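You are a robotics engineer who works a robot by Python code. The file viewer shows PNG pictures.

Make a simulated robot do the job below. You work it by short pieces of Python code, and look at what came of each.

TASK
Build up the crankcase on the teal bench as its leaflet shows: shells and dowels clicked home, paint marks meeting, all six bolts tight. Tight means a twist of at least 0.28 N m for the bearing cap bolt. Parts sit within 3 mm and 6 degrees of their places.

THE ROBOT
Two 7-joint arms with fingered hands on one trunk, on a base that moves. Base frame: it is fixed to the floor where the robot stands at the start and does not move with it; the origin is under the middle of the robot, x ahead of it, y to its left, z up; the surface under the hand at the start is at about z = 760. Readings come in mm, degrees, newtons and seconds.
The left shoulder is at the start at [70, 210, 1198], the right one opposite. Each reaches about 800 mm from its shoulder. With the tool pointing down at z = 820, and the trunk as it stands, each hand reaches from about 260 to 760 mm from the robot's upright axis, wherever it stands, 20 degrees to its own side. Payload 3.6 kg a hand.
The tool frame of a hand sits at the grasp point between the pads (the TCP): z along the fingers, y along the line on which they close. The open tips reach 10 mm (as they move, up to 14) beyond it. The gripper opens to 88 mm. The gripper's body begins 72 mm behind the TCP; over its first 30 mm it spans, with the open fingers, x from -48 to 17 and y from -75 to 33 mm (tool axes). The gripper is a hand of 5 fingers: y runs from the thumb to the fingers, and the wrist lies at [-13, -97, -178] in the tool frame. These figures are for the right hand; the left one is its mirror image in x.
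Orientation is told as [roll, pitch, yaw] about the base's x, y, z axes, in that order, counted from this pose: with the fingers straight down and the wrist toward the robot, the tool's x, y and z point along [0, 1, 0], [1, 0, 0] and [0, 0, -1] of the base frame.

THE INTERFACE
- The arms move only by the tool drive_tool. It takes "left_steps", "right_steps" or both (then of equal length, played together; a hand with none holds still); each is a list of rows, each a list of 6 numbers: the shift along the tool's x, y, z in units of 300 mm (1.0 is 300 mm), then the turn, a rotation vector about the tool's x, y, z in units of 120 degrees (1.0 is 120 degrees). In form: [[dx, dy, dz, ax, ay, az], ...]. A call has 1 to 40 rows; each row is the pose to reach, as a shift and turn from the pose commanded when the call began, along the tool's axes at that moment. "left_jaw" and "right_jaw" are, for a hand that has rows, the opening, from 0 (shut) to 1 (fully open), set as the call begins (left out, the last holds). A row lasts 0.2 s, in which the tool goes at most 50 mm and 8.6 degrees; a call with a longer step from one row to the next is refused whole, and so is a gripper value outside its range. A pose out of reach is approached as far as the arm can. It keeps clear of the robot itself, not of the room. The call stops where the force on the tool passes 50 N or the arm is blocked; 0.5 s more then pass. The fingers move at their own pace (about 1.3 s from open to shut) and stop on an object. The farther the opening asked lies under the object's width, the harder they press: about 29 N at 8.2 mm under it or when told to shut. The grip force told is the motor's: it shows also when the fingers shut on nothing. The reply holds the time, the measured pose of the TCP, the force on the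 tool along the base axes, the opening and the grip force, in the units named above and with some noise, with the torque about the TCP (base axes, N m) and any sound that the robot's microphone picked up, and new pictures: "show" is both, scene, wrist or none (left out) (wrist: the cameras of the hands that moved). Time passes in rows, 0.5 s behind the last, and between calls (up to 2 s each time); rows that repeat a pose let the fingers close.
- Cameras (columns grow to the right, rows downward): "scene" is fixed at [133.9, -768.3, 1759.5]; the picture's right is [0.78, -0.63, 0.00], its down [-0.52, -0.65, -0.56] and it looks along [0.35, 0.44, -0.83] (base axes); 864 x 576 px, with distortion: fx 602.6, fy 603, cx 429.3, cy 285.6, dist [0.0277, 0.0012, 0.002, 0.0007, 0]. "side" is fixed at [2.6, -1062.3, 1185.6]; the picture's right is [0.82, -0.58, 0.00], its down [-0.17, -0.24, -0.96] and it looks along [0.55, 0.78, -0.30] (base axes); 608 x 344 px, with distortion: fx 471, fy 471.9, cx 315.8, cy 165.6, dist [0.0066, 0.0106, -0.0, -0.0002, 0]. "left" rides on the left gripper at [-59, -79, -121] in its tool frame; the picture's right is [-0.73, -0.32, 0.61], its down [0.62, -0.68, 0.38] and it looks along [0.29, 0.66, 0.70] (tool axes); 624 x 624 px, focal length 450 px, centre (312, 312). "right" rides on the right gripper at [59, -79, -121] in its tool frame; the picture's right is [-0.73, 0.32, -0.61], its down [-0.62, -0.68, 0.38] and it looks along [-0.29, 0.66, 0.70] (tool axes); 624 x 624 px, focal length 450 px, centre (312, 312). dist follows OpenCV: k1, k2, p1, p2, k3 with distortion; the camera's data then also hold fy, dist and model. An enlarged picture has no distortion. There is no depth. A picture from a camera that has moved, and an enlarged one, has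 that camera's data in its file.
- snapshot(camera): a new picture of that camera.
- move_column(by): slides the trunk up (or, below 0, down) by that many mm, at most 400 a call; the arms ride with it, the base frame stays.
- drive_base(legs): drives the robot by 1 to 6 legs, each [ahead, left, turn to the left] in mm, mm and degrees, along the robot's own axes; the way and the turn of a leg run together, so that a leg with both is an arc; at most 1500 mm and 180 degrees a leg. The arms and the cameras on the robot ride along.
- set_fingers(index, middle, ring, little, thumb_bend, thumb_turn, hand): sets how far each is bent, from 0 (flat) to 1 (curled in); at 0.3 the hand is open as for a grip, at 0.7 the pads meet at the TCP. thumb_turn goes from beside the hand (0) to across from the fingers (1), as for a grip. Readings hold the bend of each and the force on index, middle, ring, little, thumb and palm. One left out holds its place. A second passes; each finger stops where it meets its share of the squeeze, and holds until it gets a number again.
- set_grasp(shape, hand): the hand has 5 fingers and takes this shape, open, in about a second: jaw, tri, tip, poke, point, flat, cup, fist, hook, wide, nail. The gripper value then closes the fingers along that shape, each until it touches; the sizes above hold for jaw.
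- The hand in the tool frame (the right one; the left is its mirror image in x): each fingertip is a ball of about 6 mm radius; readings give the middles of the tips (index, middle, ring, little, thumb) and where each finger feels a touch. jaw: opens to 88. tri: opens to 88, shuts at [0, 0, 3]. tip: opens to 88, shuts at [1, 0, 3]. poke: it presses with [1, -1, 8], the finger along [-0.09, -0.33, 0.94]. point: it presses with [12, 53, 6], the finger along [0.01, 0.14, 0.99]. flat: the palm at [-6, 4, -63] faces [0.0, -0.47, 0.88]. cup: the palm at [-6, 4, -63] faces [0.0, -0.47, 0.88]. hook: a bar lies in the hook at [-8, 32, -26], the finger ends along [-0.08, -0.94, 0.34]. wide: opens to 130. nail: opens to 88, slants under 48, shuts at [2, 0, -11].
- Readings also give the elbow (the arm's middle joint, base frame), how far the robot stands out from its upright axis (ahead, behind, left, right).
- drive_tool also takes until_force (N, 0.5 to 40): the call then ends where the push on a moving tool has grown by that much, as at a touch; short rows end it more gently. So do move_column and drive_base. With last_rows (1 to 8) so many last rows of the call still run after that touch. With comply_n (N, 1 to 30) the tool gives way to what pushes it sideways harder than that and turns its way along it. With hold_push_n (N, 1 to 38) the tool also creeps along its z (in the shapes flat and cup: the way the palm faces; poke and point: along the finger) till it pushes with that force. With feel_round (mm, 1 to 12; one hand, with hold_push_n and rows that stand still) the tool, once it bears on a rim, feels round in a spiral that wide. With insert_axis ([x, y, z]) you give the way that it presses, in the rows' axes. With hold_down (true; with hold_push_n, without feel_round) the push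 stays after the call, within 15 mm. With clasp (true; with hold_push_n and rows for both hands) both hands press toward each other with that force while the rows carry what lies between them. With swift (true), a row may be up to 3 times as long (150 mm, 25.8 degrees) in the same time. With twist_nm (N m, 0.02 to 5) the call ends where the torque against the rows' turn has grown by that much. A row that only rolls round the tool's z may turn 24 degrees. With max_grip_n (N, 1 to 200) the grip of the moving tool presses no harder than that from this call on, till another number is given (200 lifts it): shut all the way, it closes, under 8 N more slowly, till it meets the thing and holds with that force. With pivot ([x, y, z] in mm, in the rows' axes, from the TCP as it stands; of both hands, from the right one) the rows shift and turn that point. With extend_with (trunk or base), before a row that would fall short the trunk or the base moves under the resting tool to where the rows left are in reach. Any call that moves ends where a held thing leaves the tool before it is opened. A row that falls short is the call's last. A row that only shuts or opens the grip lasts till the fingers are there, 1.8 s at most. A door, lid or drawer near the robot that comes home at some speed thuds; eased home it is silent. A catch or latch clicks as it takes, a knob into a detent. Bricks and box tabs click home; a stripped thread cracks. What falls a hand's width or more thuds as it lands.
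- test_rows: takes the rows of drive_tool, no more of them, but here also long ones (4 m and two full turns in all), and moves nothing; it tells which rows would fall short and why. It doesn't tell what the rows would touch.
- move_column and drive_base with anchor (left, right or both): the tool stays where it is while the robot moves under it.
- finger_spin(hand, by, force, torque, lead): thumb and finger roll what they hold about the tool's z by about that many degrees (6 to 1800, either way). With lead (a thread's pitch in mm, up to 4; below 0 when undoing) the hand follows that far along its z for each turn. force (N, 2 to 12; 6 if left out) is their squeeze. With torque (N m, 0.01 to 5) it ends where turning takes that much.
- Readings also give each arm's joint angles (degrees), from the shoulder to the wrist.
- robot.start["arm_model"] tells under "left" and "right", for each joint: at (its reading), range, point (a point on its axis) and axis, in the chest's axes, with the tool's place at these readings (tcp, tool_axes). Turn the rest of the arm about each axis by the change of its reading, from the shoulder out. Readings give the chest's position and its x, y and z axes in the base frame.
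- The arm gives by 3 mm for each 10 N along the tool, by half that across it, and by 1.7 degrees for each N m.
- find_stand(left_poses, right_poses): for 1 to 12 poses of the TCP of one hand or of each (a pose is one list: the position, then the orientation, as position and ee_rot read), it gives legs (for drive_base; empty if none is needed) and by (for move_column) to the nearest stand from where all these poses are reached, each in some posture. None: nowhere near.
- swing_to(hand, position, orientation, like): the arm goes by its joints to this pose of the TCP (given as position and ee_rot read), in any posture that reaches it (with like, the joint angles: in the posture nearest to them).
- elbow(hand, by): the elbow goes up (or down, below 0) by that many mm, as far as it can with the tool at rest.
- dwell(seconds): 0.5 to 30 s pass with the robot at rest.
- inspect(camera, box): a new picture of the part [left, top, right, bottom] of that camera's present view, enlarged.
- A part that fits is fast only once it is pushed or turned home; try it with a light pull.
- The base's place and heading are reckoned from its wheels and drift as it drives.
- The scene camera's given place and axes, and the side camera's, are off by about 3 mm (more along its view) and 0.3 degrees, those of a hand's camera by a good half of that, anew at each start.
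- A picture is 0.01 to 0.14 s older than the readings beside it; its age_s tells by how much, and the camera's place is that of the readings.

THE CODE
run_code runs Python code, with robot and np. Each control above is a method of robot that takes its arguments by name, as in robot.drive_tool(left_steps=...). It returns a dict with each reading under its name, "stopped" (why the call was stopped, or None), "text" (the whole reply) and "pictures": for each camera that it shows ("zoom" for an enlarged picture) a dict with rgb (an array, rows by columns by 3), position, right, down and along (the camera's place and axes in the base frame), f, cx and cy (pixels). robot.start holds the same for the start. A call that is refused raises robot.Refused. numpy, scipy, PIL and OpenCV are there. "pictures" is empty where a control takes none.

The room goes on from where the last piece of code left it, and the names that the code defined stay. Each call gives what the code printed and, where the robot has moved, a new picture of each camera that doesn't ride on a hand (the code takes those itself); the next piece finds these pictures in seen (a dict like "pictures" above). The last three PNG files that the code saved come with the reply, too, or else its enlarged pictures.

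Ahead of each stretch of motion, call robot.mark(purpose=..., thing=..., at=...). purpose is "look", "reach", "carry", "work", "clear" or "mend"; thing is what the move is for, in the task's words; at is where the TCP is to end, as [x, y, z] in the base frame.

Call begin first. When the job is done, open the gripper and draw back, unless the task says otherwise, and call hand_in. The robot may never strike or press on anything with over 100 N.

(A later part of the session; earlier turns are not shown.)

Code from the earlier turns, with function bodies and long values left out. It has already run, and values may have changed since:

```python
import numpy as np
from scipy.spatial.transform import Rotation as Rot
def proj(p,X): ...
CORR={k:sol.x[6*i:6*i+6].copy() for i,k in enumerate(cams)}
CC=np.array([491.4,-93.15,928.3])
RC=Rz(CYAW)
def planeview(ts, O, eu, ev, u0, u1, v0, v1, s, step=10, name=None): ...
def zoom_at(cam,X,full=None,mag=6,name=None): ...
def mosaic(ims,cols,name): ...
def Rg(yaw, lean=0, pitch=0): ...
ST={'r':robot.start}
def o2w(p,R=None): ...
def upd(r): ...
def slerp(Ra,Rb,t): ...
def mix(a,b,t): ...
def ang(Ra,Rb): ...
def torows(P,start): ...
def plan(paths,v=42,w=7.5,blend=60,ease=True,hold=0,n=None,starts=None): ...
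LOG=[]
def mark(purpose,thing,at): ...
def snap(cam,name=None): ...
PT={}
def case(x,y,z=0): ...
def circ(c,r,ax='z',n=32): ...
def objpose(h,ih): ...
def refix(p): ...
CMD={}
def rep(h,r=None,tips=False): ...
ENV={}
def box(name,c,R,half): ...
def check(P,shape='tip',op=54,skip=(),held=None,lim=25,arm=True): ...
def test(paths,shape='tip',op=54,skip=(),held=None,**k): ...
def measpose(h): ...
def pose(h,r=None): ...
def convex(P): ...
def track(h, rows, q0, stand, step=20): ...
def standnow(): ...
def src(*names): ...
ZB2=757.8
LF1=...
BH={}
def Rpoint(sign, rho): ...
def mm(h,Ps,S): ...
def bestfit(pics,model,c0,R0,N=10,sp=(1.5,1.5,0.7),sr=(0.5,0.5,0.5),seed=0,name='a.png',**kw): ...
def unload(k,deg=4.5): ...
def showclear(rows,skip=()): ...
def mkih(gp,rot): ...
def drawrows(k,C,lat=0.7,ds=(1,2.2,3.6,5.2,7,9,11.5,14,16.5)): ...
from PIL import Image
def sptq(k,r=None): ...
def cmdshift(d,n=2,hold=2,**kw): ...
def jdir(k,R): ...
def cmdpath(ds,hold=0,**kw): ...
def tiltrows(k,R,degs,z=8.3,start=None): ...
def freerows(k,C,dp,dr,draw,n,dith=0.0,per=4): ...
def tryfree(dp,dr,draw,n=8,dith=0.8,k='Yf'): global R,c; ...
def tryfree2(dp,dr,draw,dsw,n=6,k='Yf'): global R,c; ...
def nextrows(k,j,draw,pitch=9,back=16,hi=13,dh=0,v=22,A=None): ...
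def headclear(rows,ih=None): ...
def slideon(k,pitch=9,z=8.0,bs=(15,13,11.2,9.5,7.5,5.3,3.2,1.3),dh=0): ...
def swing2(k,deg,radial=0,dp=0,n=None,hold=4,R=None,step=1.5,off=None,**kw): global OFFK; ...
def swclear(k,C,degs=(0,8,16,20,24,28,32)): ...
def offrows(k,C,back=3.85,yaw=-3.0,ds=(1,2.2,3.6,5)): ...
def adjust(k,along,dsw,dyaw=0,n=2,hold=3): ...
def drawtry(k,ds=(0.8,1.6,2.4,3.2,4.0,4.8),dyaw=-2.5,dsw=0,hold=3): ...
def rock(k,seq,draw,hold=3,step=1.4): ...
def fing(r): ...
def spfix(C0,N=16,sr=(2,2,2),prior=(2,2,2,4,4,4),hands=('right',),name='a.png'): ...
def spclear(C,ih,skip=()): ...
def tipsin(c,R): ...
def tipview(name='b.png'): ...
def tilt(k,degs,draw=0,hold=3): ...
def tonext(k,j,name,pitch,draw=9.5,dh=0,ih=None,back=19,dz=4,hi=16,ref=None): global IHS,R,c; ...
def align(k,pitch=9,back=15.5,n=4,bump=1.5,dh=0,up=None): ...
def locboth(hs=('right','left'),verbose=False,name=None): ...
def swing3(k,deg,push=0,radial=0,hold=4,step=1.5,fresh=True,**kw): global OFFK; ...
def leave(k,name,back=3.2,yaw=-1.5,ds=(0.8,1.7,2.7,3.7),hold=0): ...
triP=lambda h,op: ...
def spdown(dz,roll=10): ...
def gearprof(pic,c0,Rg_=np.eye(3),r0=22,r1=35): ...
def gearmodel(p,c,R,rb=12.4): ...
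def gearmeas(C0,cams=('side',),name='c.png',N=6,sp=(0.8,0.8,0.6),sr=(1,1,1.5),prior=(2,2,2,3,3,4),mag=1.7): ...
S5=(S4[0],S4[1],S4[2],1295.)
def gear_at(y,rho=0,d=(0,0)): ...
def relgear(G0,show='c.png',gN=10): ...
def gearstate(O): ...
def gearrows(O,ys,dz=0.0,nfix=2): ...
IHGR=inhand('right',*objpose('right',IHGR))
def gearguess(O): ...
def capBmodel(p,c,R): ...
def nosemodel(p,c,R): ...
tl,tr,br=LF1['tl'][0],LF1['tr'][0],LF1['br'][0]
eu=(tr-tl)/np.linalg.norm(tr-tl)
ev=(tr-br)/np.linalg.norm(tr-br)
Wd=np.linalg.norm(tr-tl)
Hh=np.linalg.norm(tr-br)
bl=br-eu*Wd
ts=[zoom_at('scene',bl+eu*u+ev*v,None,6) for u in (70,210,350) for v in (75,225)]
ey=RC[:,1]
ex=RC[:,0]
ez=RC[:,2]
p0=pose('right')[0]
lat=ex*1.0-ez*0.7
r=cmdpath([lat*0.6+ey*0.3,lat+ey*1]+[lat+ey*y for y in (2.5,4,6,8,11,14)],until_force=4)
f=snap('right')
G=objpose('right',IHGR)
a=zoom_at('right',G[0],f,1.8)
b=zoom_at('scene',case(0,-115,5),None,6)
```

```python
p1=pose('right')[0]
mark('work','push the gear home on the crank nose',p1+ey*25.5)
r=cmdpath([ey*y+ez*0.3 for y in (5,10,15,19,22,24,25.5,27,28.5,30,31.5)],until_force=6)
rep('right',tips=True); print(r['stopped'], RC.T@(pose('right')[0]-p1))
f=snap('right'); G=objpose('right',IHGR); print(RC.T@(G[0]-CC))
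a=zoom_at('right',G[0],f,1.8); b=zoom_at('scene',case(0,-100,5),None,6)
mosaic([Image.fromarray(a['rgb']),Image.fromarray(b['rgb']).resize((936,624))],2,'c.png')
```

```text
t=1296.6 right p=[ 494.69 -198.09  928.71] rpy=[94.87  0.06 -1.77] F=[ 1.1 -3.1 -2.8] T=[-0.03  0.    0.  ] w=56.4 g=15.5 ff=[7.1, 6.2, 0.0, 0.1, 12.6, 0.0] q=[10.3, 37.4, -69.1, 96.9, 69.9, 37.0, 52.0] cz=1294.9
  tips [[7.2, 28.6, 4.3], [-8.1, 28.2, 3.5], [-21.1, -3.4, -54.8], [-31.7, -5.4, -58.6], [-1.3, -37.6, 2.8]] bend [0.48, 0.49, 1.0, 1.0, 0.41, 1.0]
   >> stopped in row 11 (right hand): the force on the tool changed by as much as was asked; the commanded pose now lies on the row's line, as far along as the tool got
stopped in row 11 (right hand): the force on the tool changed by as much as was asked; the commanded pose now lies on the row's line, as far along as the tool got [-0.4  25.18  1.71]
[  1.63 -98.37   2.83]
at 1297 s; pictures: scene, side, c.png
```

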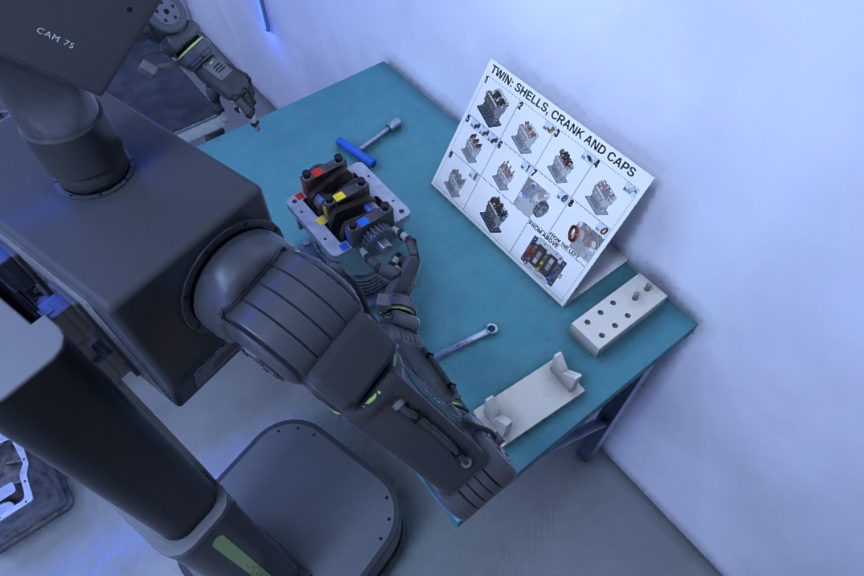

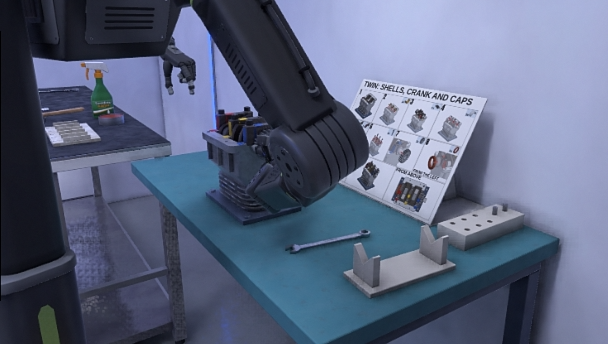

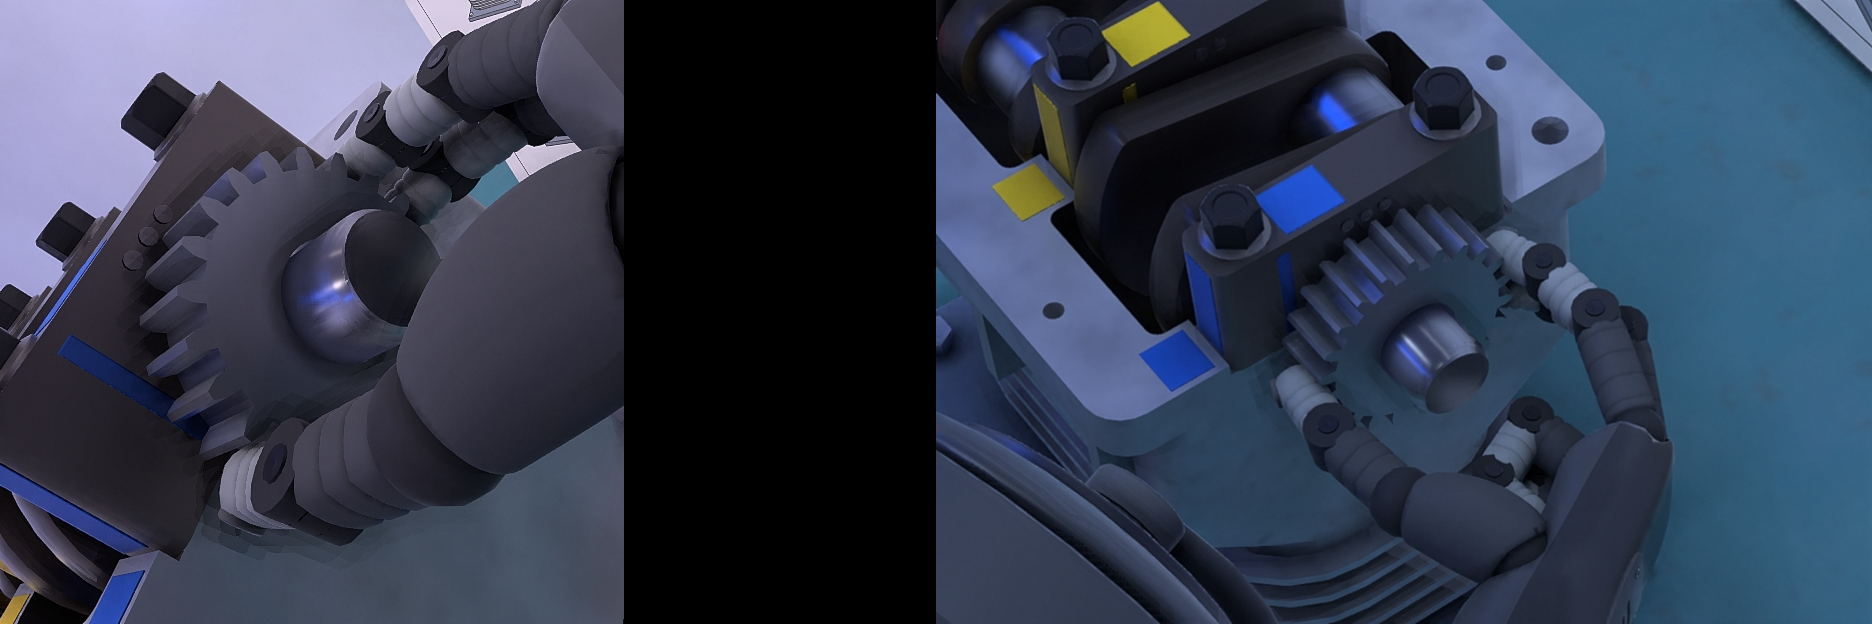

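```python
G=objpose('right',IHGR); G0=(case(0.3,-98,0),G[1]); O=relgear(G0)
```

```text
scores [0.46, 0.36, 0.24, 0.23, 0.22, 0.22]
scores [0.65, 0.64, 0.61, 0.58, 0.57, 0.53]
right gear score 0.65 cap score 0.63 cap off [-3.7 -4.6  2.4] 2.35 | gear in case [  5.15 -94.08  -0.46] axis [-0.01  1.    0.03]
scores [0.66, 0.66, 0.65, 0.65, 0.65, 0.64]
scores [0.54, 0.53, 0.53, 0.53, 0.53, 0.52]
scene gear score 0.65 cap score 0.53 cap off [-1.1  0.5 -0.3] 0.14 | gear in case [  0.97 -97.68   1.25] axis [0. 1. 0.]
at 1297 s; pictures: c.png
```

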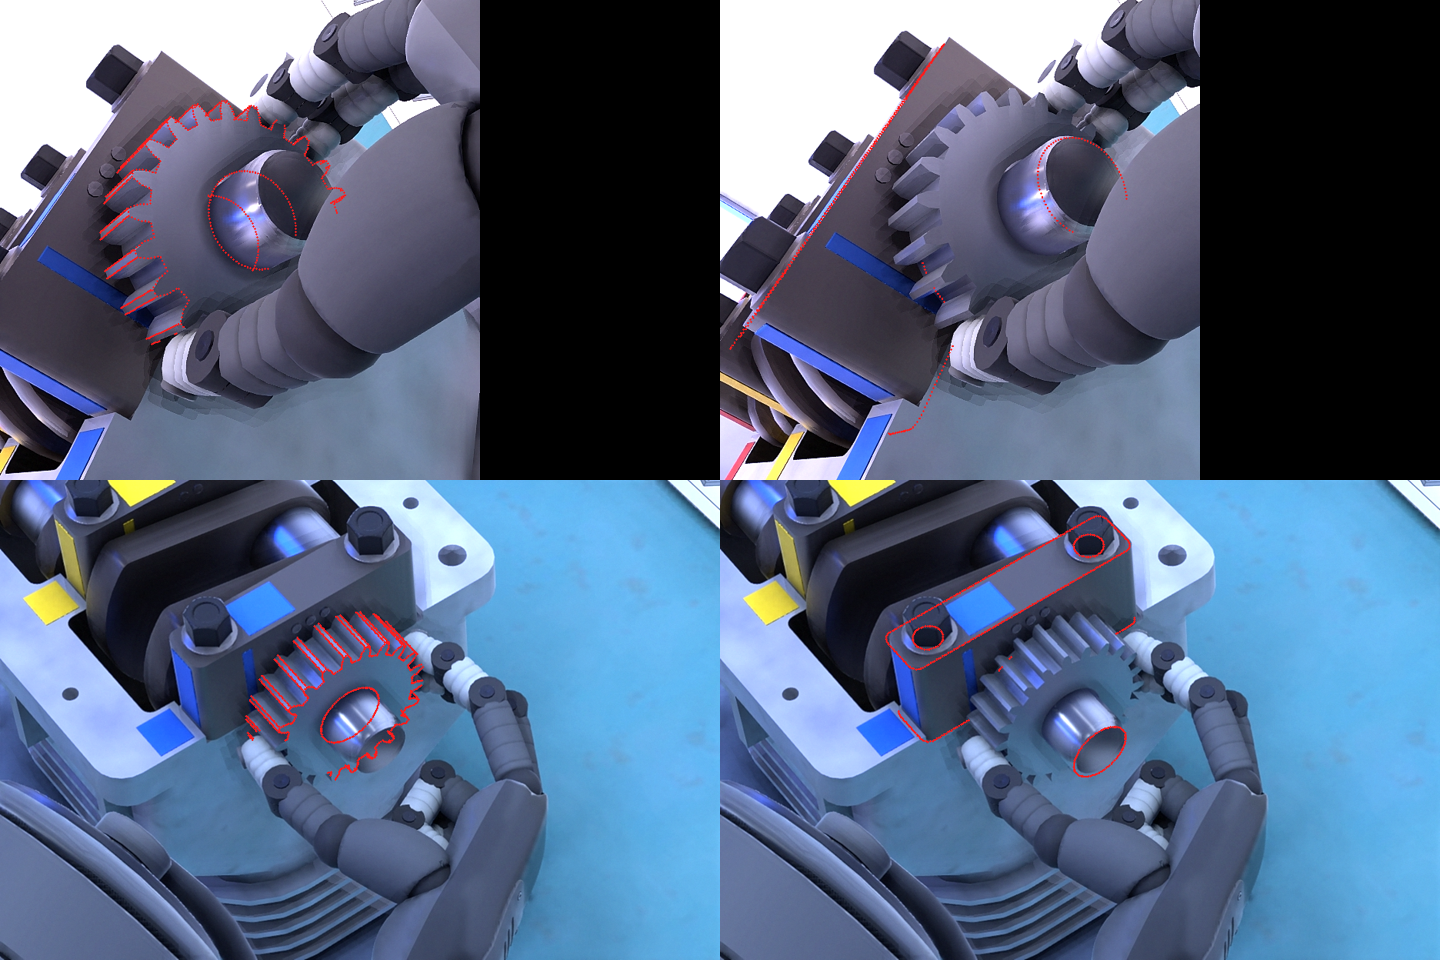

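```python
f=snap('left'); 
try:
    a=zoom_at('left',np.array([567,98,765.]),f,3)
    mosaic([f['rgb'],a['rgb']],2,'c.png')
except Exception as e: print(e)
print(proj(f,np.array([567,98,765.])))
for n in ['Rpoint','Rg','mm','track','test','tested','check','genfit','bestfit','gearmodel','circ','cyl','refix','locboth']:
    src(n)
print(ENV.keys())
```

```text
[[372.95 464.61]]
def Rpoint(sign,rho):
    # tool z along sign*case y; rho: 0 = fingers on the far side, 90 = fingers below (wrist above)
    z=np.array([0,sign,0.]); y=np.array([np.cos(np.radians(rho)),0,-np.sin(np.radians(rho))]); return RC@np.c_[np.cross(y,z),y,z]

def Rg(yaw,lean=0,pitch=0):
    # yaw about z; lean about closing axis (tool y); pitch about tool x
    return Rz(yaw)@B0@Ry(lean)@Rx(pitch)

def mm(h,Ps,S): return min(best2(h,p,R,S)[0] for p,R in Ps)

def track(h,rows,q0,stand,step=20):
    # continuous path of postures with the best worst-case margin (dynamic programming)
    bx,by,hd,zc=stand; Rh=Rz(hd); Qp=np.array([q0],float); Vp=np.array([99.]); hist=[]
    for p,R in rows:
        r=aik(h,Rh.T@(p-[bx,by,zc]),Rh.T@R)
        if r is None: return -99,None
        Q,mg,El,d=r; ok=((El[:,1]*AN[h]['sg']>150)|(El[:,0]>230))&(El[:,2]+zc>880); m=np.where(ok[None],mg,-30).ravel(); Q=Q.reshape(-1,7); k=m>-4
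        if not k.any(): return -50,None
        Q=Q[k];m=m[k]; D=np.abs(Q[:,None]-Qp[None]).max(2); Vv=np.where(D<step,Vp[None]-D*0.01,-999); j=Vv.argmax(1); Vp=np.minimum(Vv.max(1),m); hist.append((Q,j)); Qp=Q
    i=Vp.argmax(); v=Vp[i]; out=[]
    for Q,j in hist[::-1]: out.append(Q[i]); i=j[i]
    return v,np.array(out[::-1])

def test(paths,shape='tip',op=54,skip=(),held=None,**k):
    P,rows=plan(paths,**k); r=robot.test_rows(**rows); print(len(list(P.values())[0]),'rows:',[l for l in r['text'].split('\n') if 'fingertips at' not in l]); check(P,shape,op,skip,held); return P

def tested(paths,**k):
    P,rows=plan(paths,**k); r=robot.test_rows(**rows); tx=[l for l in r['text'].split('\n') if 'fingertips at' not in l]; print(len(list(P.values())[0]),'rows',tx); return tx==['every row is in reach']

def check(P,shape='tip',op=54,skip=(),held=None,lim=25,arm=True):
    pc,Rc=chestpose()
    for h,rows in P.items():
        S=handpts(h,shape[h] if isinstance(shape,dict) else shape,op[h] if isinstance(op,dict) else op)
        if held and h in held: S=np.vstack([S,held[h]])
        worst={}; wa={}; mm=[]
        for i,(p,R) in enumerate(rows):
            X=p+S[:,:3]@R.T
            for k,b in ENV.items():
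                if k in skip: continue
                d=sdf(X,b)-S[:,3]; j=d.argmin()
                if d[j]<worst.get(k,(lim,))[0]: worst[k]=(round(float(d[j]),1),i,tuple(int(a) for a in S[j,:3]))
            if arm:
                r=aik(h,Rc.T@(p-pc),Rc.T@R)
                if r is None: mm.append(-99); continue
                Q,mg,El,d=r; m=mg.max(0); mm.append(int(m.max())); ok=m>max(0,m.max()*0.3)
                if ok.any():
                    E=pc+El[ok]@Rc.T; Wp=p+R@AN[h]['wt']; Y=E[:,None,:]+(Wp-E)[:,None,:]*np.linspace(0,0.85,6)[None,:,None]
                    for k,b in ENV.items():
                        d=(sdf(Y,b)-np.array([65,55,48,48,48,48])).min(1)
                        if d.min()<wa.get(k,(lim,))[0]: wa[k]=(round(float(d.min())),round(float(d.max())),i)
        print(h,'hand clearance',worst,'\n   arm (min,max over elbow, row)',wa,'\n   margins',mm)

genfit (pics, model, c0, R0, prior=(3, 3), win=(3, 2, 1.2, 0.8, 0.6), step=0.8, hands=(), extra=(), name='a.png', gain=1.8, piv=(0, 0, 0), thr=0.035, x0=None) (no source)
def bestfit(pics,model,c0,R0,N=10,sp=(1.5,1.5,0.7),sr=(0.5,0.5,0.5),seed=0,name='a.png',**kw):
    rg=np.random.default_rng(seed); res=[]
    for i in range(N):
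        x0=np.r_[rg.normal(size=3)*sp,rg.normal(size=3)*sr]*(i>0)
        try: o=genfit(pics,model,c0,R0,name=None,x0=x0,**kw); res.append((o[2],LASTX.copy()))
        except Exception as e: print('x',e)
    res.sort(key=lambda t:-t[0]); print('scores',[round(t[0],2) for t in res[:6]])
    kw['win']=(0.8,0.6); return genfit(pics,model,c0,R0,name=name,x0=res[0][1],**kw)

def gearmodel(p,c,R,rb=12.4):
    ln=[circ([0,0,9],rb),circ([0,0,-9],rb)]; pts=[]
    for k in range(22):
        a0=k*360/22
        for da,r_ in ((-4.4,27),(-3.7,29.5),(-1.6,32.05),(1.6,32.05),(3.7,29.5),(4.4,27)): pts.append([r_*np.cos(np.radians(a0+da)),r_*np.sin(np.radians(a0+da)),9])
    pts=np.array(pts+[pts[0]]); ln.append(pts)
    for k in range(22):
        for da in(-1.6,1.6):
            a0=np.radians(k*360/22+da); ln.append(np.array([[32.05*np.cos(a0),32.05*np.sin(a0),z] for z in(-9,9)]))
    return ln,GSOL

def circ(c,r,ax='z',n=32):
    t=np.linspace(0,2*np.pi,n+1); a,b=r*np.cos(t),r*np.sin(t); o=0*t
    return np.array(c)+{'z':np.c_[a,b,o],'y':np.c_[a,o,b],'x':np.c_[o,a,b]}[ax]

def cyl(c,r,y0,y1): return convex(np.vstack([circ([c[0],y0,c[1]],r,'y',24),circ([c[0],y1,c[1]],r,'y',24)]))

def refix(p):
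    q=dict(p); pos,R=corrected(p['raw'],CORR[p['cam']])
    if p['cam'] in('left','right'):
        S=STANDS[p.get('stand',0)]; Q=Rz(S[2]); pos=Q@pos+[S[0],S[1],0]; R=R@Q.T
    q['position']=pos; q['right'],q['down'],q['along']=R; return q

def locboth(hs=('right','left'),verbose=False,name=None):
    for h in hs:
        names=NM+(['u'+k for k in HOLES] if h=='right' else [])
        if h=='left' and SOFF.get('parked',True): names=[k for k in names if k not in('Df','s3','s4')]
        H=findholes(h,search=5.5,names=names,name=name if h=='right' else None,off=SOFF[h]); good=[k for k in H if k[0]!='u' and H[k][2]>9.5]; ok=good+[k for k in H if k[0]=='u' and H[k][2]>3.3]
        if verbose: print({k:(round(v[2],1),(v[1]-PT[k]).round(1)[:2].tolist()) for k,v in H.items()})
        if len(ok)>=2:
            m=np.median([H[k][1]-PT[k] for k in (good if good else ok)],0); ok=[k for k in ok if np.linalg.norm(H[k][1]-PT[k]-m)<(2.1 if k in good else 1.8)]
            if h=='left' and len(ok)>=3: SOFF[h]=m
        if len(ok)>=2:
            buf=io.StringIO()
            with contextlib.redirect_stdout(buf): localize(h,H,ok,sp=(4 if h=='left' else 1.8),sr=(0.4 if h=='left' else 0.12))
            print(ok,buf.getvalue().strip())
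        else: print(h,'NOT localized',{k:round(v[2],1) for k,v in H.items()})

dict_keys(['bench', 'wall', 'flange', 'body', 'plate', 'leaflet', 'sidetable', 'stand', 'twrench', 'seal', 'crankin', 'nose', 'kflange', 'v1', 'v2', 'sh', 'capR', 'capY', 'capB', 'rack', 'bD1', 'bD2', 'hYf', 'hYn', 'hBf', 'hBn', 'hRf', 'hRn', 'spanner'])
at 1297 s; pictures: c.png
```

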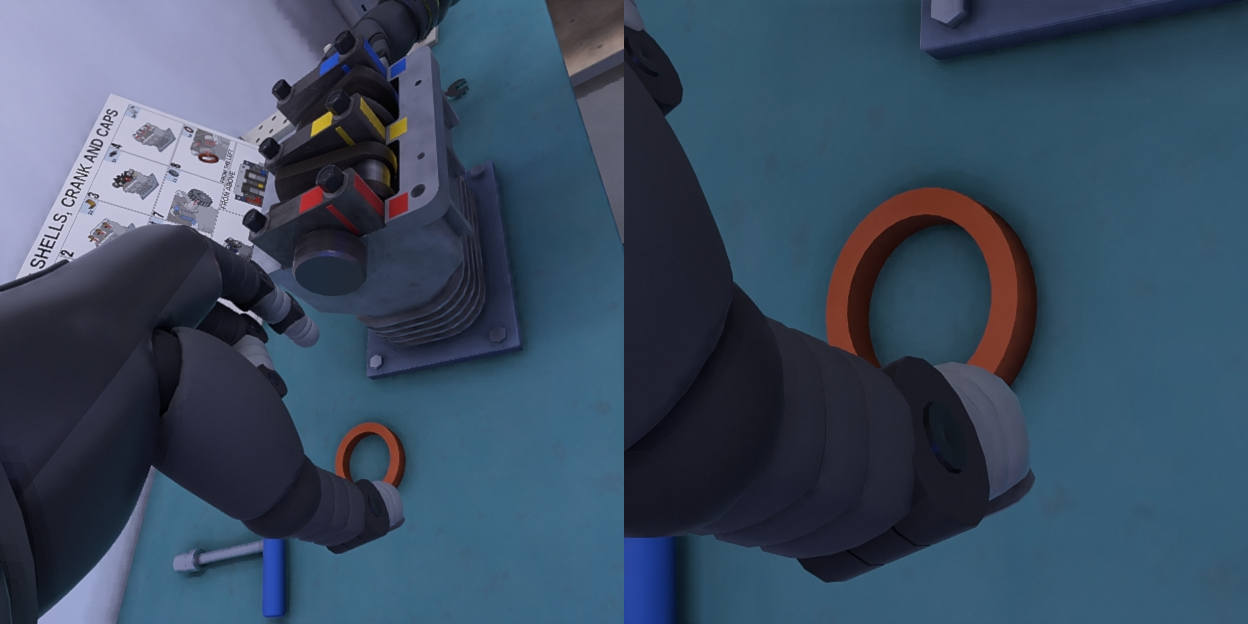

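```python
locboth(('left',),verbose=True)
def sealmodel(p,c,R,ro=35.0,ri=26.3,t=6.0):
    ln=[circ([0,0,t],ro,n=64),circ([0,0,-t],ro,n=64),circ([0,0,t],ri,n=64),circ([0,0,-t],ri,n=64)]
    return ln,SSOL
SSOL=[]
for k in range(16):
    a0,a1=np.radians(k*22.5),np.radians((k+1)*22.5)
    SSOL.append(convex(np.array([[r_*np.cos(a),r_*np.sin(a),z] for a in (a0,a1) for r_ in (26.9,35.0) for z in (-6,6)])))
f=snap('left'); a=refix(zoom_at('left',np.array([567,98,765.]),f,3))
S0=(np.array([567,98,ZB2+6]),np.eye(3))
c,Rr,s,n=bestfit([a],sealmodel,*S0,N=8,sp=(2,2,0.1),sr=(0.01,0.01,0.01),prior=(5,5,0.3,0.05,0.05,0.05),hands=('left',),name='c.png',gain=1.5,win=(3,2,1.2,0.8))
print(c,s,n)
print(S5, standnow())
for k in ('seal','twrench','plate','kflange','nose','leaflet'): print(k,ENV[k])
```

```text
{'Dn': (np.float64(13.5), [4.1, -4.5]), 's1': (np.float64(20.9), [4.1, -4.7]), 's2': (np.float64(23.0), [4.2, -5.5])}
['Dn', 's1', 's2'] localize left [-2.91  2.45 -1.74  0.01  0.04 -0.1 ] res [0.02 0.02 0.01]
scores [0.24, 0.23, 0.23, 0.23, 0.21, 0.17]
[564.01  98.36 763.78] 0.3197242409635355 [(145, 445)]
(np.float64(105.24154730661813), np.float64(-284.8497240556654), np.float64(14.589617842771245), 1295.0) (np.float64(105.24331066475601), np.float64(-284.7497396040337), np.float64(14.589617842771245))
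seal (array([567. ,  98. , 764.4]), array([[1., 0., 0.],
       [0., 1., 0.],
       [0., 0., 1.]]), array([35., 35.,  6.]))
twrench (array([740., 172., 768.]), array([[ 0.99, -0.14,  0.  ],
       [ 0.14,  0.99,  0.  ],
       [ 0.  ,  0.  ,  1.  ]]), array([88., 66., 11.]))
plate (array([492.38, -93.54, 763.21]), array([[ 1.  ,  0.02,  0.  ],
       [-0.02,  1.  , -0.  ],
       [-0.  ,  0.  ,  1.  ]]), array([ 76., 111.,   8.]))
kflange (array([494.24,  -1.56, 928.21]), array([[ 1.  ,  0.02,  0.  ],
       [-0.02,  1.  , -0.  ],
       [-0.  ,  0.  ,  1.  ]]), array([26., 16., 26.]))
nose (array([ 490.36, -193.52,  928.21]), array([[ 1.  ,  0.02,  0.  ],
       [-0.02,  1.  , -0.  ],
       [-0.  ,  0.  ,  1.  ]]), array([13., 26., 13.]))
leaflet (array([ 824.26, -229.4 ,  892.7 ]), array([[ 0.02,  0.48,  0.88],
       [ 1.  , -0.01, -0.01],
       [ 0.  ,  0.88, -0.48]]), array([211.  , 153.35,   2.  ]))
at 1297 s; pictures: c.png
```

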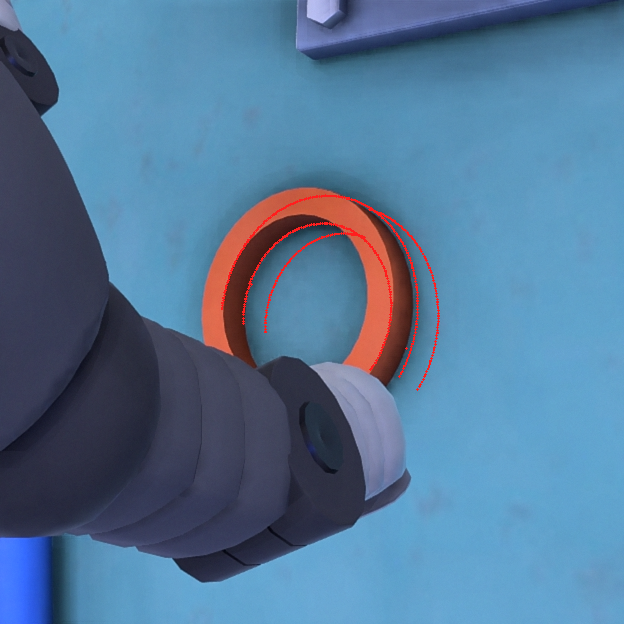

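```python
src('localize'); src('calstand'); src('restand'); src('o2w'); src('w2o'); print(CORR['left'], CORR['right'])
c,Rr,s,n=bestfit([a],sealmodel,np.array([574,97,ZB2+6]),np.eye(3),N=14,sp=(4,3,0.1),sr=(0.01,0.01,0.01),prior=(8,8,0.3,0.05,0.05,0.05),hands=('left',),name='c.png',gain=1.5,win=(3,2,1.2,0.8))
print(c,s,n)
```

```text
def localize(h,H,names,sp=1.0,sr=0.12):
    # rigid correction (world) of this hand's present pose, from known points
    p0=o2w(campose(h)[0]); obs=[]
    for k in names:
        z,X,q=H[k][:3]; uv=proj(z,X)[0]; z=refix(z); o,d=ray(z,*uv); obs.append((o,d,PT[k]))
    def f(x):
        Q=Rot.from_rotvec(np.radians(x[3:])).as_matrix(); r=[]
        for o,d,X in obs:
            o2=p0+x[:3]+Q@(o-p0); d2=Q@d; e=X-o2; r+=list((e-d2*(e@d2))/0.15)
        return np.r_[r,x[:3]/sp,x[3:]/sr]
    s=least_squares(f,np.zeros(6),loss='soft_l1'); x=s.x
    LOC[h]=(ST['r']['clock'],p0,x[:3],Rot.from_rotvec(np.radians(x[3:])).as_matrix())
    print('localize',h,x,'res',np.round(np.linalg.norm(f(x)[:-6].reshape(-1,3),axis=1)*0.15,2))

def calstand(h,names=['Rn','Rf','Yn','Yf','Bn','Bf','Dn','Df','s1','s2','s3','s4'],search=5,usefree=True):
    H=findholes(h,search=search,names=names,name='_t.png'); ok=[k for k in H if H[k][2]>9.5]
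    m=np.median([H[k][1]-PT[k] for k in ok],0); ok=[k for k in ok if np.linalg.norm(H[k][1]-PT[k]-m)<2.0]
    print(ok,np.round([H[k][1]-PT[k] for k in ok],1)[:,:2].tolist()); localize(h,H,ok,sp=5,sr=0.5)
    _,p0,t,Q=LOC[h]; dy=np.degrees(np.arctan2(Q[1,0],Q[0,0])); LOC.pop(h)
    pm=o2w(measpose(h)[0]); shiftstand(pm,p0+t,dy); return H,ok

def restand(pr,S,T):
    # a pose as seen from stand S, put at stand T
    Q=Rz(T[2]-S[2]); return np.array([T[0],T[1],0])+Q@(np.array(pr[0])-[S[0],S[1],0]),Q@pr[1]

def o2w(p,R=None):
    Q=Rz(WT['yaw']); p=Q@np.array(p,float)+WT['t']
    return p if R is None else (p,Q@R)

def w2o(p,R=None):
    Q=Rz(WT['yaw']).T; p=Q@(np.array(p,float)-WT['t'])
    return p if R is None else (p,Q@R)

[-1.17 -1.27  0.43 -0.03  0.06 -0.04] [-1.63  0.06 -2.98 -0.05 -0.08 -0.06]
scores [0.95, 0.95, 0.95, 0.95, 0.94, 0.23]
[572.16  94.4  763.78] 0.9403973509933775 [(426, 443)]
at 1297 s; pictures: c.png
```

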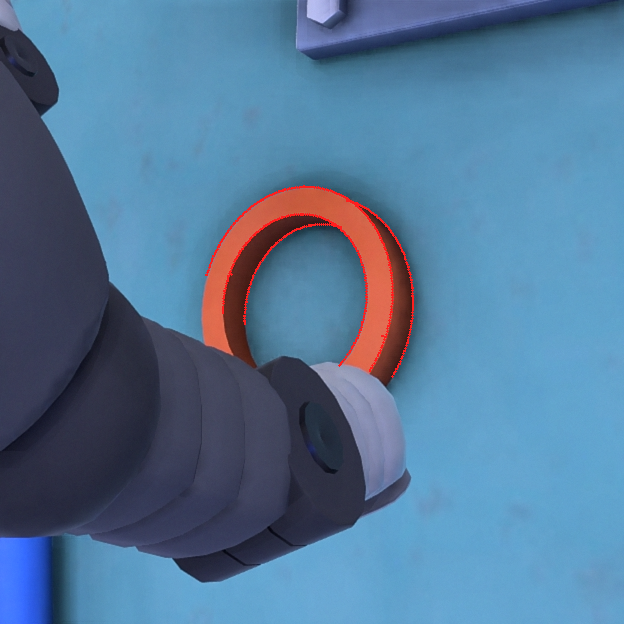

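```python
SEAL=np.array([572.2,94.4,ZB2+6])
ENV['gear']=box(case(0,-98,0),RC,[32,9,32]) if False else (case(0,-98,0),RC,np.array([32.,9,32]))
qL=ST['r']['left_joint angles']; print(qL, pose('left'))
for yaw in (-40,-30,-20,-10,0,10,20,30):
    print('pick',yaw,round(mm('left',[(SEAL+[0,0,7],Rg(yaw))],S5),1))
for rho in (0,15,30,45,60,75,90):
    print('place',rho,round(mm('left',[(case(0,y,0),Rpoint(-1,rho)) for y in (150,100)],S5),1))
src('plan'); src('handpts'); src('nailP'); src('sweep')
```

```text
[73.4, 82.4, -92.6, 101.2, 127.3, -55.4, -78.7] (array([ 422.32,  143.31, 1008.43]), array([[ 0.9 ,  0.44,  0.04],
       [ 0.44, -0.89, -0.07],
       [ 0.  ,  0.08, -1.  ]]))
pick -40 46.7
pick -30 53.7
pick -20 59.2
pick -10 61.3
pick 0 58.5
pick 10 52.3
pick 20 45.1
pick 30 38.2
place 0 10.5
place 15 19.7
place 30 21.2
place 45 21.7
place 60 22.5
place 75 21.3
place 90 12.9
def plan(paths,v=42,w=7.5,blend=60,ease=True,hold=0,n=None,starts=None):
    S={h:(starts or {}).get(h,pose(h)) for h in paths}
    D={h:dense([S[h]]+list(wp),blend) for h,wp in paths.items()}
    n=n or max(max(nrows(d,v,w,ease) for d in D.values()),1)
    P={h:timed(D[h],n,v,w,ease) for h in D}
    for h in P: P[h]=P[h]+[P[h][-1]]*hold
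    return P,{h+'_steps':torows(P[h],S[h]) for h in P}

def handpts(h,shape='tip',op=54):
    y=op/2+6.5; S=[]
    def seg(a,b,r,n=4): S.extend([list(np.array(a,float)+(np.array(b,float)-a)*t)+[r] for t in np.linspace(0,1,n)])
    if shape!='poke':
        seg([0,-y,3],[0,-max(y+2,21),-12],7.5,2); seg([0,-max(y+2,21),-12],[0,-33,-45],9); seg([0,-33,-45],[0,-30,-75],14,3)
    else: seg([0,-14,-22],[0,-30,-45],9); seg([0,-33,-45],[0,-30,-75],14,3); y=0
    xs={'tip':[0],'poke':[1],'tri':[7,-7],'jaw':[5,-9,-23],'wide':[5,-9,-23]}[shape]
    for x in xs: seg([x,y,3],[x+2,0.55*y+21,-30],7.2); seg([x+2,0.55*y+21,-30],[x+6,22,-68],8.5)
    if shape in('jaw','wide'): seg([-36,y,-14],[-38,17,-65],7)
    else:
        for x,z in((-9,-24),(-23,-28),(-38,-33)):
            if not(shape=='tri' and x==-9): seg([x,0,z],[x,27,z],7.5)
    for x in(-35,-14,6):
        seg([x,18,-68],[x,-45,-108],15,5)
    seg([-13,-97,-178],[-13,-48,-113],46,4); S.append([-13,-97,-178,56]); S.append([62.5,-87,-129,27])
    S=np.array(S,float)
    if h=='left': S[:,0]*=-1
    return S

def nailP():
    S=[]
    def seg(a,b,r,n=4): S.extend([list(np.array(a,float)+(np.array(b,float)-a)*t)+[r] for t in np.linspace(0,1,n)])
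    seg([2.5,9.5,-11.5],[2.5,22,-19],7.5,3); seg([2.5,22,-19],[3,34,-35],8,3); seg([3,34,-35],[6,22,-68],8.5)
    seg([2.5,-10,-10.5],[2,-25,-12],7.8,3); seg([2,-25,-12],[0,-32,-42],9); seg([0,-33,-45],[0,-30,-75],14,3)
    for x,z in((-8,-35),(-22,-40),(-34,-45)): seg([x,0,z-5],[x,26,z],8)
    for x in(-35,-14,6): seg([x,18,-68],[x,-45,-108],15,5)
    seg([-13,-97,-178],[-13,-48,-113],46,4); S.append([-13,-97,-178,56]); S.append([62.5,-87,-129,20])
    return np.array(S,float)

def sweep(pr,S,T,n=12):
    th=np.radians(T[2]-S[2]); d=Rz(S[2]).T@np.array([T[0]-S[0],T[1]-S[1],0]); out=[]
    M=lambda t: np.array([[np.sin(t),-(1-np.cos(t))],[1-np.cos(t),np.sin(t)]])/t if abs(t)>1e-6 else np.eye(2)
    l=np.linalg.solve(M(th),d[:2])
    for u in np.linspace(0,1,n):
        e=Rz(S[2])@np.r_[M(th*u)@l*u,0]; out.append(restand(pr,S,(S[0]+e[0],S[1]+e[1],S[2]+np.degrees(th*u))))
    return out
at 1297 s; pictures: none, as the robot has not moved
```

```python
print(BH['D1'],BH['D2'],PT['Dn'],PT['Df'],ENV['rack'],ENV['bD1'])
D1=np.r_[BH['D1'][:2],803.];D2=np.r_[BH['D2'][:2],803.]
for zc in (1295,1240,1200,1160,1120):
    S=(S5[0],S5[1],S5[2],zc)
    print(zc,'D1',[round(mm('right',[(D1,Rg(y))],S)) for y in(-30,-15,0,15,30)],'D2',[round(mm('right',[(D2,Rg(y))],S)) for y in(-30,-15,0,15,30)])
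    print('     Dn',[round(mm('right',[(PT['Dn']+[0,0,z],Rg(y)) for z in (12,60)],S)) for y in(0,30,45,60,75,90,105,120)],'Df',[round(mm('right',[(PT['Df']+[0,0,z],Rg(y)) for z in (12,60)],S)) for y in(0,30,45,60,75,90,105,120)])
print([l for l in ST['r']['text'].split('\n') if 'trunk' in l])
```

```text
[ 847.51 -521.18  809.4 ] [ 882.65 -522.03  809.4 ] [422.63 -21.9  932.2 ] [ 562.1  -165.09  932.37] (array([ 809. , -520.3,  775.2]), array([[ 1.  ,  0.02,  0.  ],
       [-0.02,  1.  , -0.  ],
       [-0.  ,  0.  ,  1.  ]]), array([96. , 42. , 17.4])) (array([ 847.51, -521.18,  800.9 ]), array([[1., 0., 0.],
       [0., 1., 0.],
       [0., 0., 1.]]), array([5. , 5. , 8.5]))
1295 D1 [-30, -30, -30, -30, -30] D2 [-30, -30, -30, -30, -30]
     Dn [-2, 8, 15, 21, 27, 29, 29, 27] Df [13, 23, 29, 34, 38, 42, 41, 34]
1240 D1 [26, 32, 30, 14, -30] D2 [-30, -30, -30, -30, -30]
     Dn [-2, 9, 15, 21, 26, 29, 29, 27] Df [14, 23, 28, 30, 34, 40, 39, 33]
1200 D1 [37, 43, 43, 36, 17] D2 [-30, -30, -30, -30, -30]
     Dn [-1, 10, 15, 21, 27, 29, 29, 28] Df [16, 23, 27, 29, 33, 39, 36, 32]
1160 D1 [32, 40, 46, 46, 35] D2 [22, 29, 26, -30, -30]
     Dn [0, 11, 16, 22, 27, 29, 30, 28] Df [17, 24, 26, 29, 33, 38, 36, 30]
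1120 D1 [29, 37, 42, 46, 43] D2 [32, 39, 37, 28, -30]
     Dn [1, 12, 17, 22, 27, 29, 30, 28] Df [17, 26, 26, 29, 33, 37, 32, 27]
['trunk travel left (down, up): [-831.0, 109.0]']
at 1297 s; pictures: none, as the robot has not moved
```

```python
def play(P,starts=None,jaw=None,quiet=False,**kw):
    # explicit pose rows for one or both hands
    n=max(len(v) for v in P.values()); rows={}
    for h in P:
        if h not in CMD: CMD[h]=measpose(h)
        P[h]=list(P[h])+[P[h][-1]]*(n-len(P[h])); rows[h+'_steps']=torows(P[h],(starts or {}).get(h) or o2w(*CMD[h]))
    for h,j in (jaw or {}).items(): kw[h+'_jaw']=float(j)
    r=upd(robot.drive_tool(**rows,**kw)); LOG.append(r['text'])
    for h in P:
        row=np.array(rows[h+'_steps'][-1]); pc,Rc=CMD[h]
        CMD[h]=(pc+Rc@row[:3]*300,Rc@Rot.from_rotvec(np.radians(row[3:]*120)).as_matrix()); m=measpose(h); dm=m[0]-CMD[h][0]
        if r.get('stopped') or 'hold_push_n' in kw or 'comply_n' in kw: CMD[h]=m
        elif np.linalg.norm(r[h+'_force'])<2.5 and np.linalg.norm(dm)<4: CMD[h]=mix(CMD[h],m,0.25)
        if not quiet: rep(h); print('   err',pose(h)[0]-P[h][-1][0],round(ang(pose(h)[1],P[h][-1][1]),2))
    return r
pr,Rr_=pose('right')
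WAITR=(np.array([690,-505,1040.]),Rg(0))
pathR=[(pr-ey*65,Rr_),(np.array([540,-350,985.]),slerp(Rr_,Rg(0),0.35)),WAITR]
YS=-5
HOVL=(np.array([SEAL[0],SEAL[1],ZB2+50]),Rg(YS))
pathL=[(np.array([555,115,900.]),Rg(YS-8)),(HOVL[0]+[0,0,30],Rg(YS)),HOVL]
P=test({'right':pathR,'left':pathL},shape='tri',op={'right':84,'left':88},skip=('seal',))
for h in P:
    v,Q=track(h,P[h],ST['r'][h+'_joint angles'],S5); print(h,v,None if Q is None else Q[-1].round())
```

```text
16 rows: ['every row is in reach']
right hand clearance {'flange': (24.8, 0, (0, -48, 3)), 'nose': (16.4, 0, (-23, 0, -28)), 'capB': (24.3, 0, (0, -48, 3)), 'gear': (8.3, 0, (0, -48, 3))} 
   arm (min,max over elbow, row) {} 
   margins [46, 42, 35, 29, 24, 20, 17, 16, 16, 18, 19, 22, 24, 27, 27, 26]
left hand clearance {'kflange': (-2.0, 15, (-62, -87, -129)), 'sh': (21.0, 15, (-62, -87, -129)), 'capR': (20.5, 15, (-62, -87, -129)), 'flange': (21.2, 15, (-62, -87, -129)), 'body': (24.5, 15, (-62, -87, -129))} 
   arm (min,max over elbow, row) {} 
   margins [29, 32, 37, 40, 44, 45, 46, 47, 48, 50, 52, 52, 52, 53, 55, 56]
right 16.149748755482126 [ 63.  75. -73. 112.  48. -62.  61.]
left 26.337563334004624 [ 31.  42. -55.  76.  44. -35.  13.]
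at 1297 s; pictures: scene, side
```

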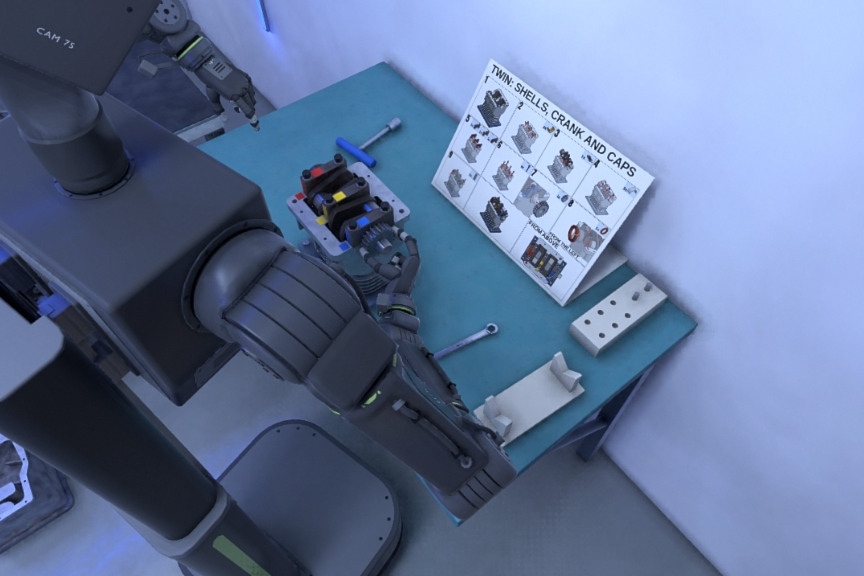

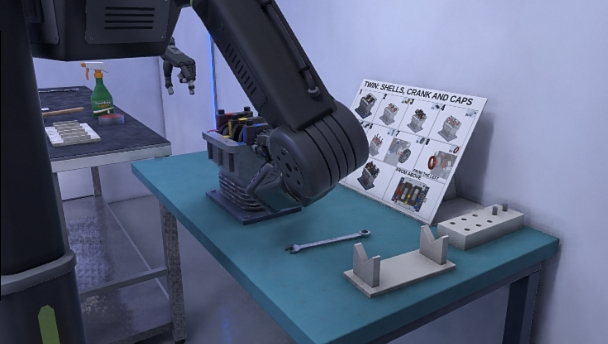

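```python
YS=-30
HOVL=(np.array([SEAL[0],SEAL[1],ZB2+45]),Rg(YS))
pathL=[(np.array([555,108,890.]),Rg(YS-4)),(HOVL[0]+[0,0,25],Rg(YS)),HOVL]
P=test({'right':pathR,'left':pathL},shape='tri',op={'right':84,'left':88},skip=('seal',))
v,Q=track('left',P['left'],ST['r']['left_joint angles'],S5); print(v,Q[-1].round())
PICK=(np.array([SEAL[0],SEAL[1],ZB2+13]),Rg(YS))
check({'left':[PICK]},'tri',88,('seal',))
for rho in (10,20,30,45):
    Rp=Rpoint(-1,rho)
    P2,_=plan({'left':[(PICK[0]+[0,0,50],Rg(YS)),(np.array([530,105,900.]),slerp(Rg(YS),Rp,0.7)),(case(0,150,0),Rp),(case(0,100,0),Rp)]},starts={'left':PICK})
    v,Q2=track('left',P2['left'],Q[-1],S5); print(rho,round(v,1),Q2[-1].round(),len(P2['left']))
    check(P2,'tri',70,('seal','bench'))
```

```text
16 rows: ['every row is in reach']
right hand clearance {'flange': (24.8, 0, (0, -48, 3)), 'nose': (16.4, 0, (-23, 0, -28)), 'capB': (24.3, 0, (0, -48, 3)), 'gear': (8.3, 0, (0, -48, 3))} 
   arm (min,max over elbow, row) {} 
   margins [46, 42, 35, 29, 24, 20, 17, 16, 16, 18, 19, 22, 24, 27, 27, 26]
left hand clearance {} 
   arm (min,max over elbow, row) {} 
   margins [29, 31, 34, 37, 40, 43, 45, 47, 49, 51, 53, 53, 54, 55, 55, 56]
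26.41186882550072 [ 51.  44. -87.  65. 102. -25. -42.]
left hand clearance {'bench': (1.9, 0, (0, -50, 3))} 
   arm (min,max over elbow, row) {} 
   margins [53]
10 11.1 [ 13.  42. -34.  70. 144. -60. -16.] 17
left hand clearance {'kflange': (6.5, 16, (7, 41, 3)), 'flange': (4.8, 16, (-7, 41, 3)), 'body': (4.8, 16, (7, 41, 3)), 'sh': (14.6, 16, (7, 41, 3)), 'capR': (4.0, 16, (0, -41, 3))} 
   arm (min,max over elbow, row) {} 
   margins [56, 53, 47, 48, 43, 39, 33, 28, 23, 19, 16, 14, 14, 15, 19, 24, 26]
20 14.6 [ 15.  46. -37.  74. 141. -56.  -4.] 17
left hand clearance {'kflange': (3.4, 16, (7, 41, 3)), 'flange': (4.8, 16, (-7, 41, 3)), 'body': (4.8, 16, (7, 41, 3)), 'sh': (12.1, 16, (7, 41, 3)), 'capR': (4.0, 16, (0, -41, 3)), 'hRn': (22.1, 16, (0, -41, 3))} 
   arm (min,max over elbow, row) {} 
   margins [56, 53, 47, 44, 44, 40, 35, 30, 26, 22, 19, 18, 18, 20, 23, 27, 29]
30 16.7 [ 23.  52. -52.  77. 147. -50.   4.] 18
left hand clearance {'kflange': (-0.7, 17, (7, 41, 3)), 'flange': (5.1, 17, (-7, 41, 3)), 'body': (4.8, 17, (-7, 41, 3)), 'sh': (9.9, 17, (7, 41, 3)), 'capR': (4.0, 17, (0, -41, 3)), 'hRn': (16.5, 17, (0, -41, 3))} 
   arm (min,max over elbow, row) {} 
   margins [56, 53, 49, 43, 40, 39, 37, 34, 30, 26, 23, 22, 21, 21, 21, 21, 25, 26]
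45 18.4 [ 33.  56. -65.  79. 145. -48.  22.] 18
left hand clearance {'kflange': (-2.8, 17, (0, -41, 3)), 'flange': (10.1, 17, (-7, 41, 3)), 'body': (4.8, 17, (-7, 41, 3)), 'sh': (8.8, 17, (0, -41, 3)), 'capR': (4.0, 17, (0, -41, 3)), 'hRn': (10.2, 17, (0, -41, 3))} 
   arm (min,max over elbow, row) {} 
   margins [56, 53, 49, 44, 41, 37, 33, 29, 26, 23, 21, 19, 18, 18, 20, 22, 26, 28]
at 1297 s; pictures: scene, side
```

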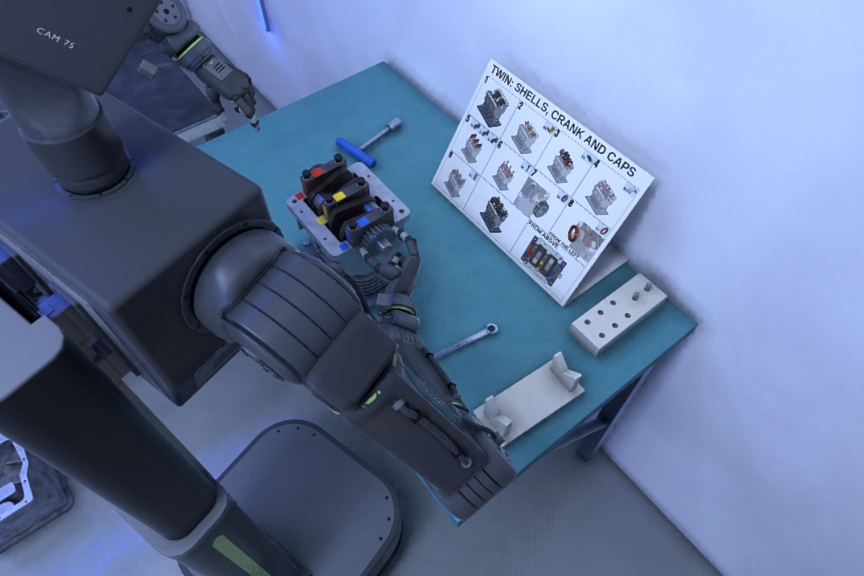

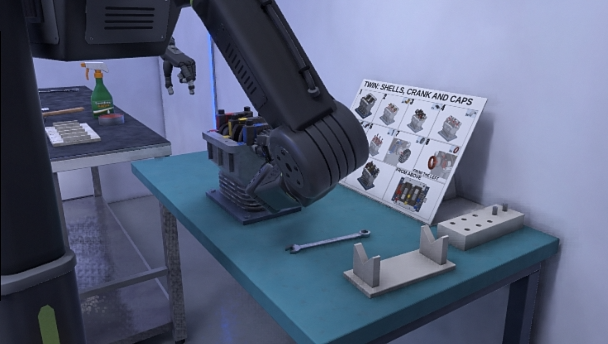

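```python
mark('work','press the gear home against the collar',pose('right')[0])
p1=pose('right')[0]
r=cmdpath([ey*1.3,ey*2.4],hold=1); rep('right',tips=True); print(RC.T@(pose('right')[0]-p1))
```

```text
t=1297.4 right p=[ 494.76 -197.66  928.41] rpy=[94.97  0.06 -1.78] F=[ 0.4 -6.3 -2.2] T=[-0.02 -0.04  0.01] w=56.8 g=15.0 ff=[7.0, 5.6, 0.0, 0.0, 12.9, 0.0] q=[10.4, 37.2, -69.2, 96.7, 69.8, 37.0, 52.1] cz=1294.2
  tips [[7.2, 28.6, 4.3], [-8.1, 28.2, 3.5], [-21.1, -3.4, -54.8], [-31.7, -5.4, -58.6], [-1.3, -37.6, 2.8]] bend [0.48, 0.49, 1.0, 1.0, 0.41, 1.0]
[ 0.07  0.43 -0.29]
at 1297 s; pictures: scene, side
```

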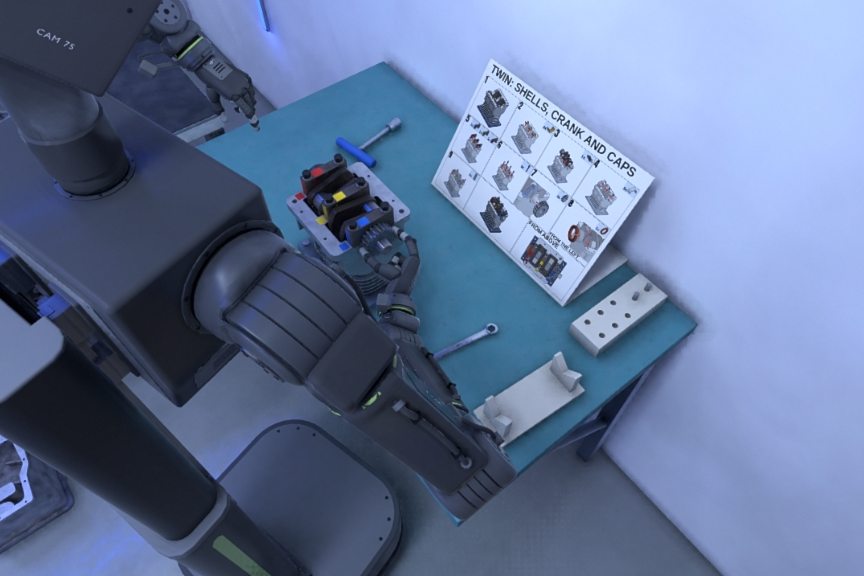

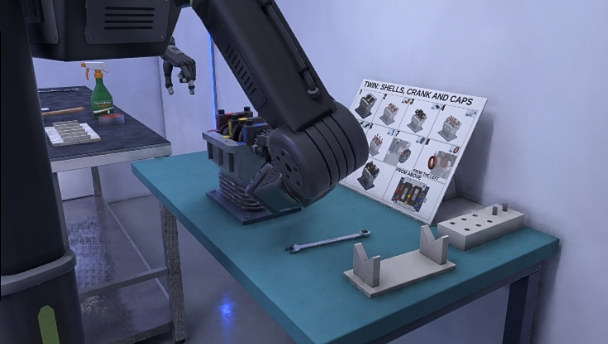

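```python
mark('reach','seal ring',HOVL[0])
upd(robot.set_grasp(shape='tri',hand='left'))
pr,Rr_=pose('right'); st={'right':o2w(*CMD['right']),'left':pose('left')}
if 'left' not in CMD: CMD['left']=measpose('left')
st['left']=o2w(*CMD['left'])
pathR=[(pr-ey*65,Rr_),(np.array([540,-350,985.]),slerp(Rr_,Rg(0),0.35)),WAITR]
PR_,_=plan({'right':pathR},starts={'right':(pr,Rr_)})
PR_=[(pr,Rr_),(pr-ey*0.3,Rr_)]+PR_['right']
PL_,_=plan({'left':pathL},starts=st,n=len(PR_))
r=play({'right':PR_,'left':PL_['left']},starts=st,jaw={'right':0.92,'left':1.0})
print(ST['r']['left_fingertips'])
f=snap('left'); a=refix(zoom_at('left',SEAL,f,1.6)); b=zoom_at('scene',case(0,-100,5),None,6,'b.png')
c,Rr,s,n=bestfit([a],sealmodel,SEAL,np.eye(3),N=8,sp=(2,2,0.1),sr=(0.01,0.01,0.01),prior=(5,5,2,0.05,0.05,0.05),hands=('left',),name='c.png',gain=1.5,win=(3,2,1.2,0.8))
print(c,s,n)
```

```text
t=1305.6 right p=[ 690.5  -504.79 1038.19] rpy=[ 0.31  0.15 -0.16] F=[0.3 0.3 1. ] T=[-0.01 -0.01 -0.03] w=82.9 g=0.0 ff=[0.0, 0.1, 0.0, 0.0, 0.0, 0.0] q=[36.9, 70.4, -42.5, 113.1, 44.8, -69.1, 55.2] cz=1296.6
   err [ 0.5   0.21 -1.81] 0.37
t=1305.6 left p=[572.2   94.22 802.31] rpy=[  0.04  -0.08 -30.18] F=[ 0.6  0.  -0.5] T=[ 0.   -0.01  0.02] w=82.2 g=0.1 ff=[0.0, 0.1, 0.0, 0.0, 0.0, 0.0] q=[56.3, 44.2, -96.4, 64.8, 112.6, -20.7, -47.6] cz=1296.6
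   err [ 0.   -0.18 -0.49] 0.2
[[-6.9, 47.5, 3.1], [8.3, 50.3, 3.3], [21.0, -5.4, -47.2], [31.0, -7.3, -51.1], [-0.4, -50.5, 1.9]]
scores [0.93, 0.93, 0.93, 0.93, 0.93, 0.93]
[571.56  95.36 764.94] 0.9321670810225349 [(545, 575)]
at 1309 s; pictures: scene, side, b.png, c.png
```

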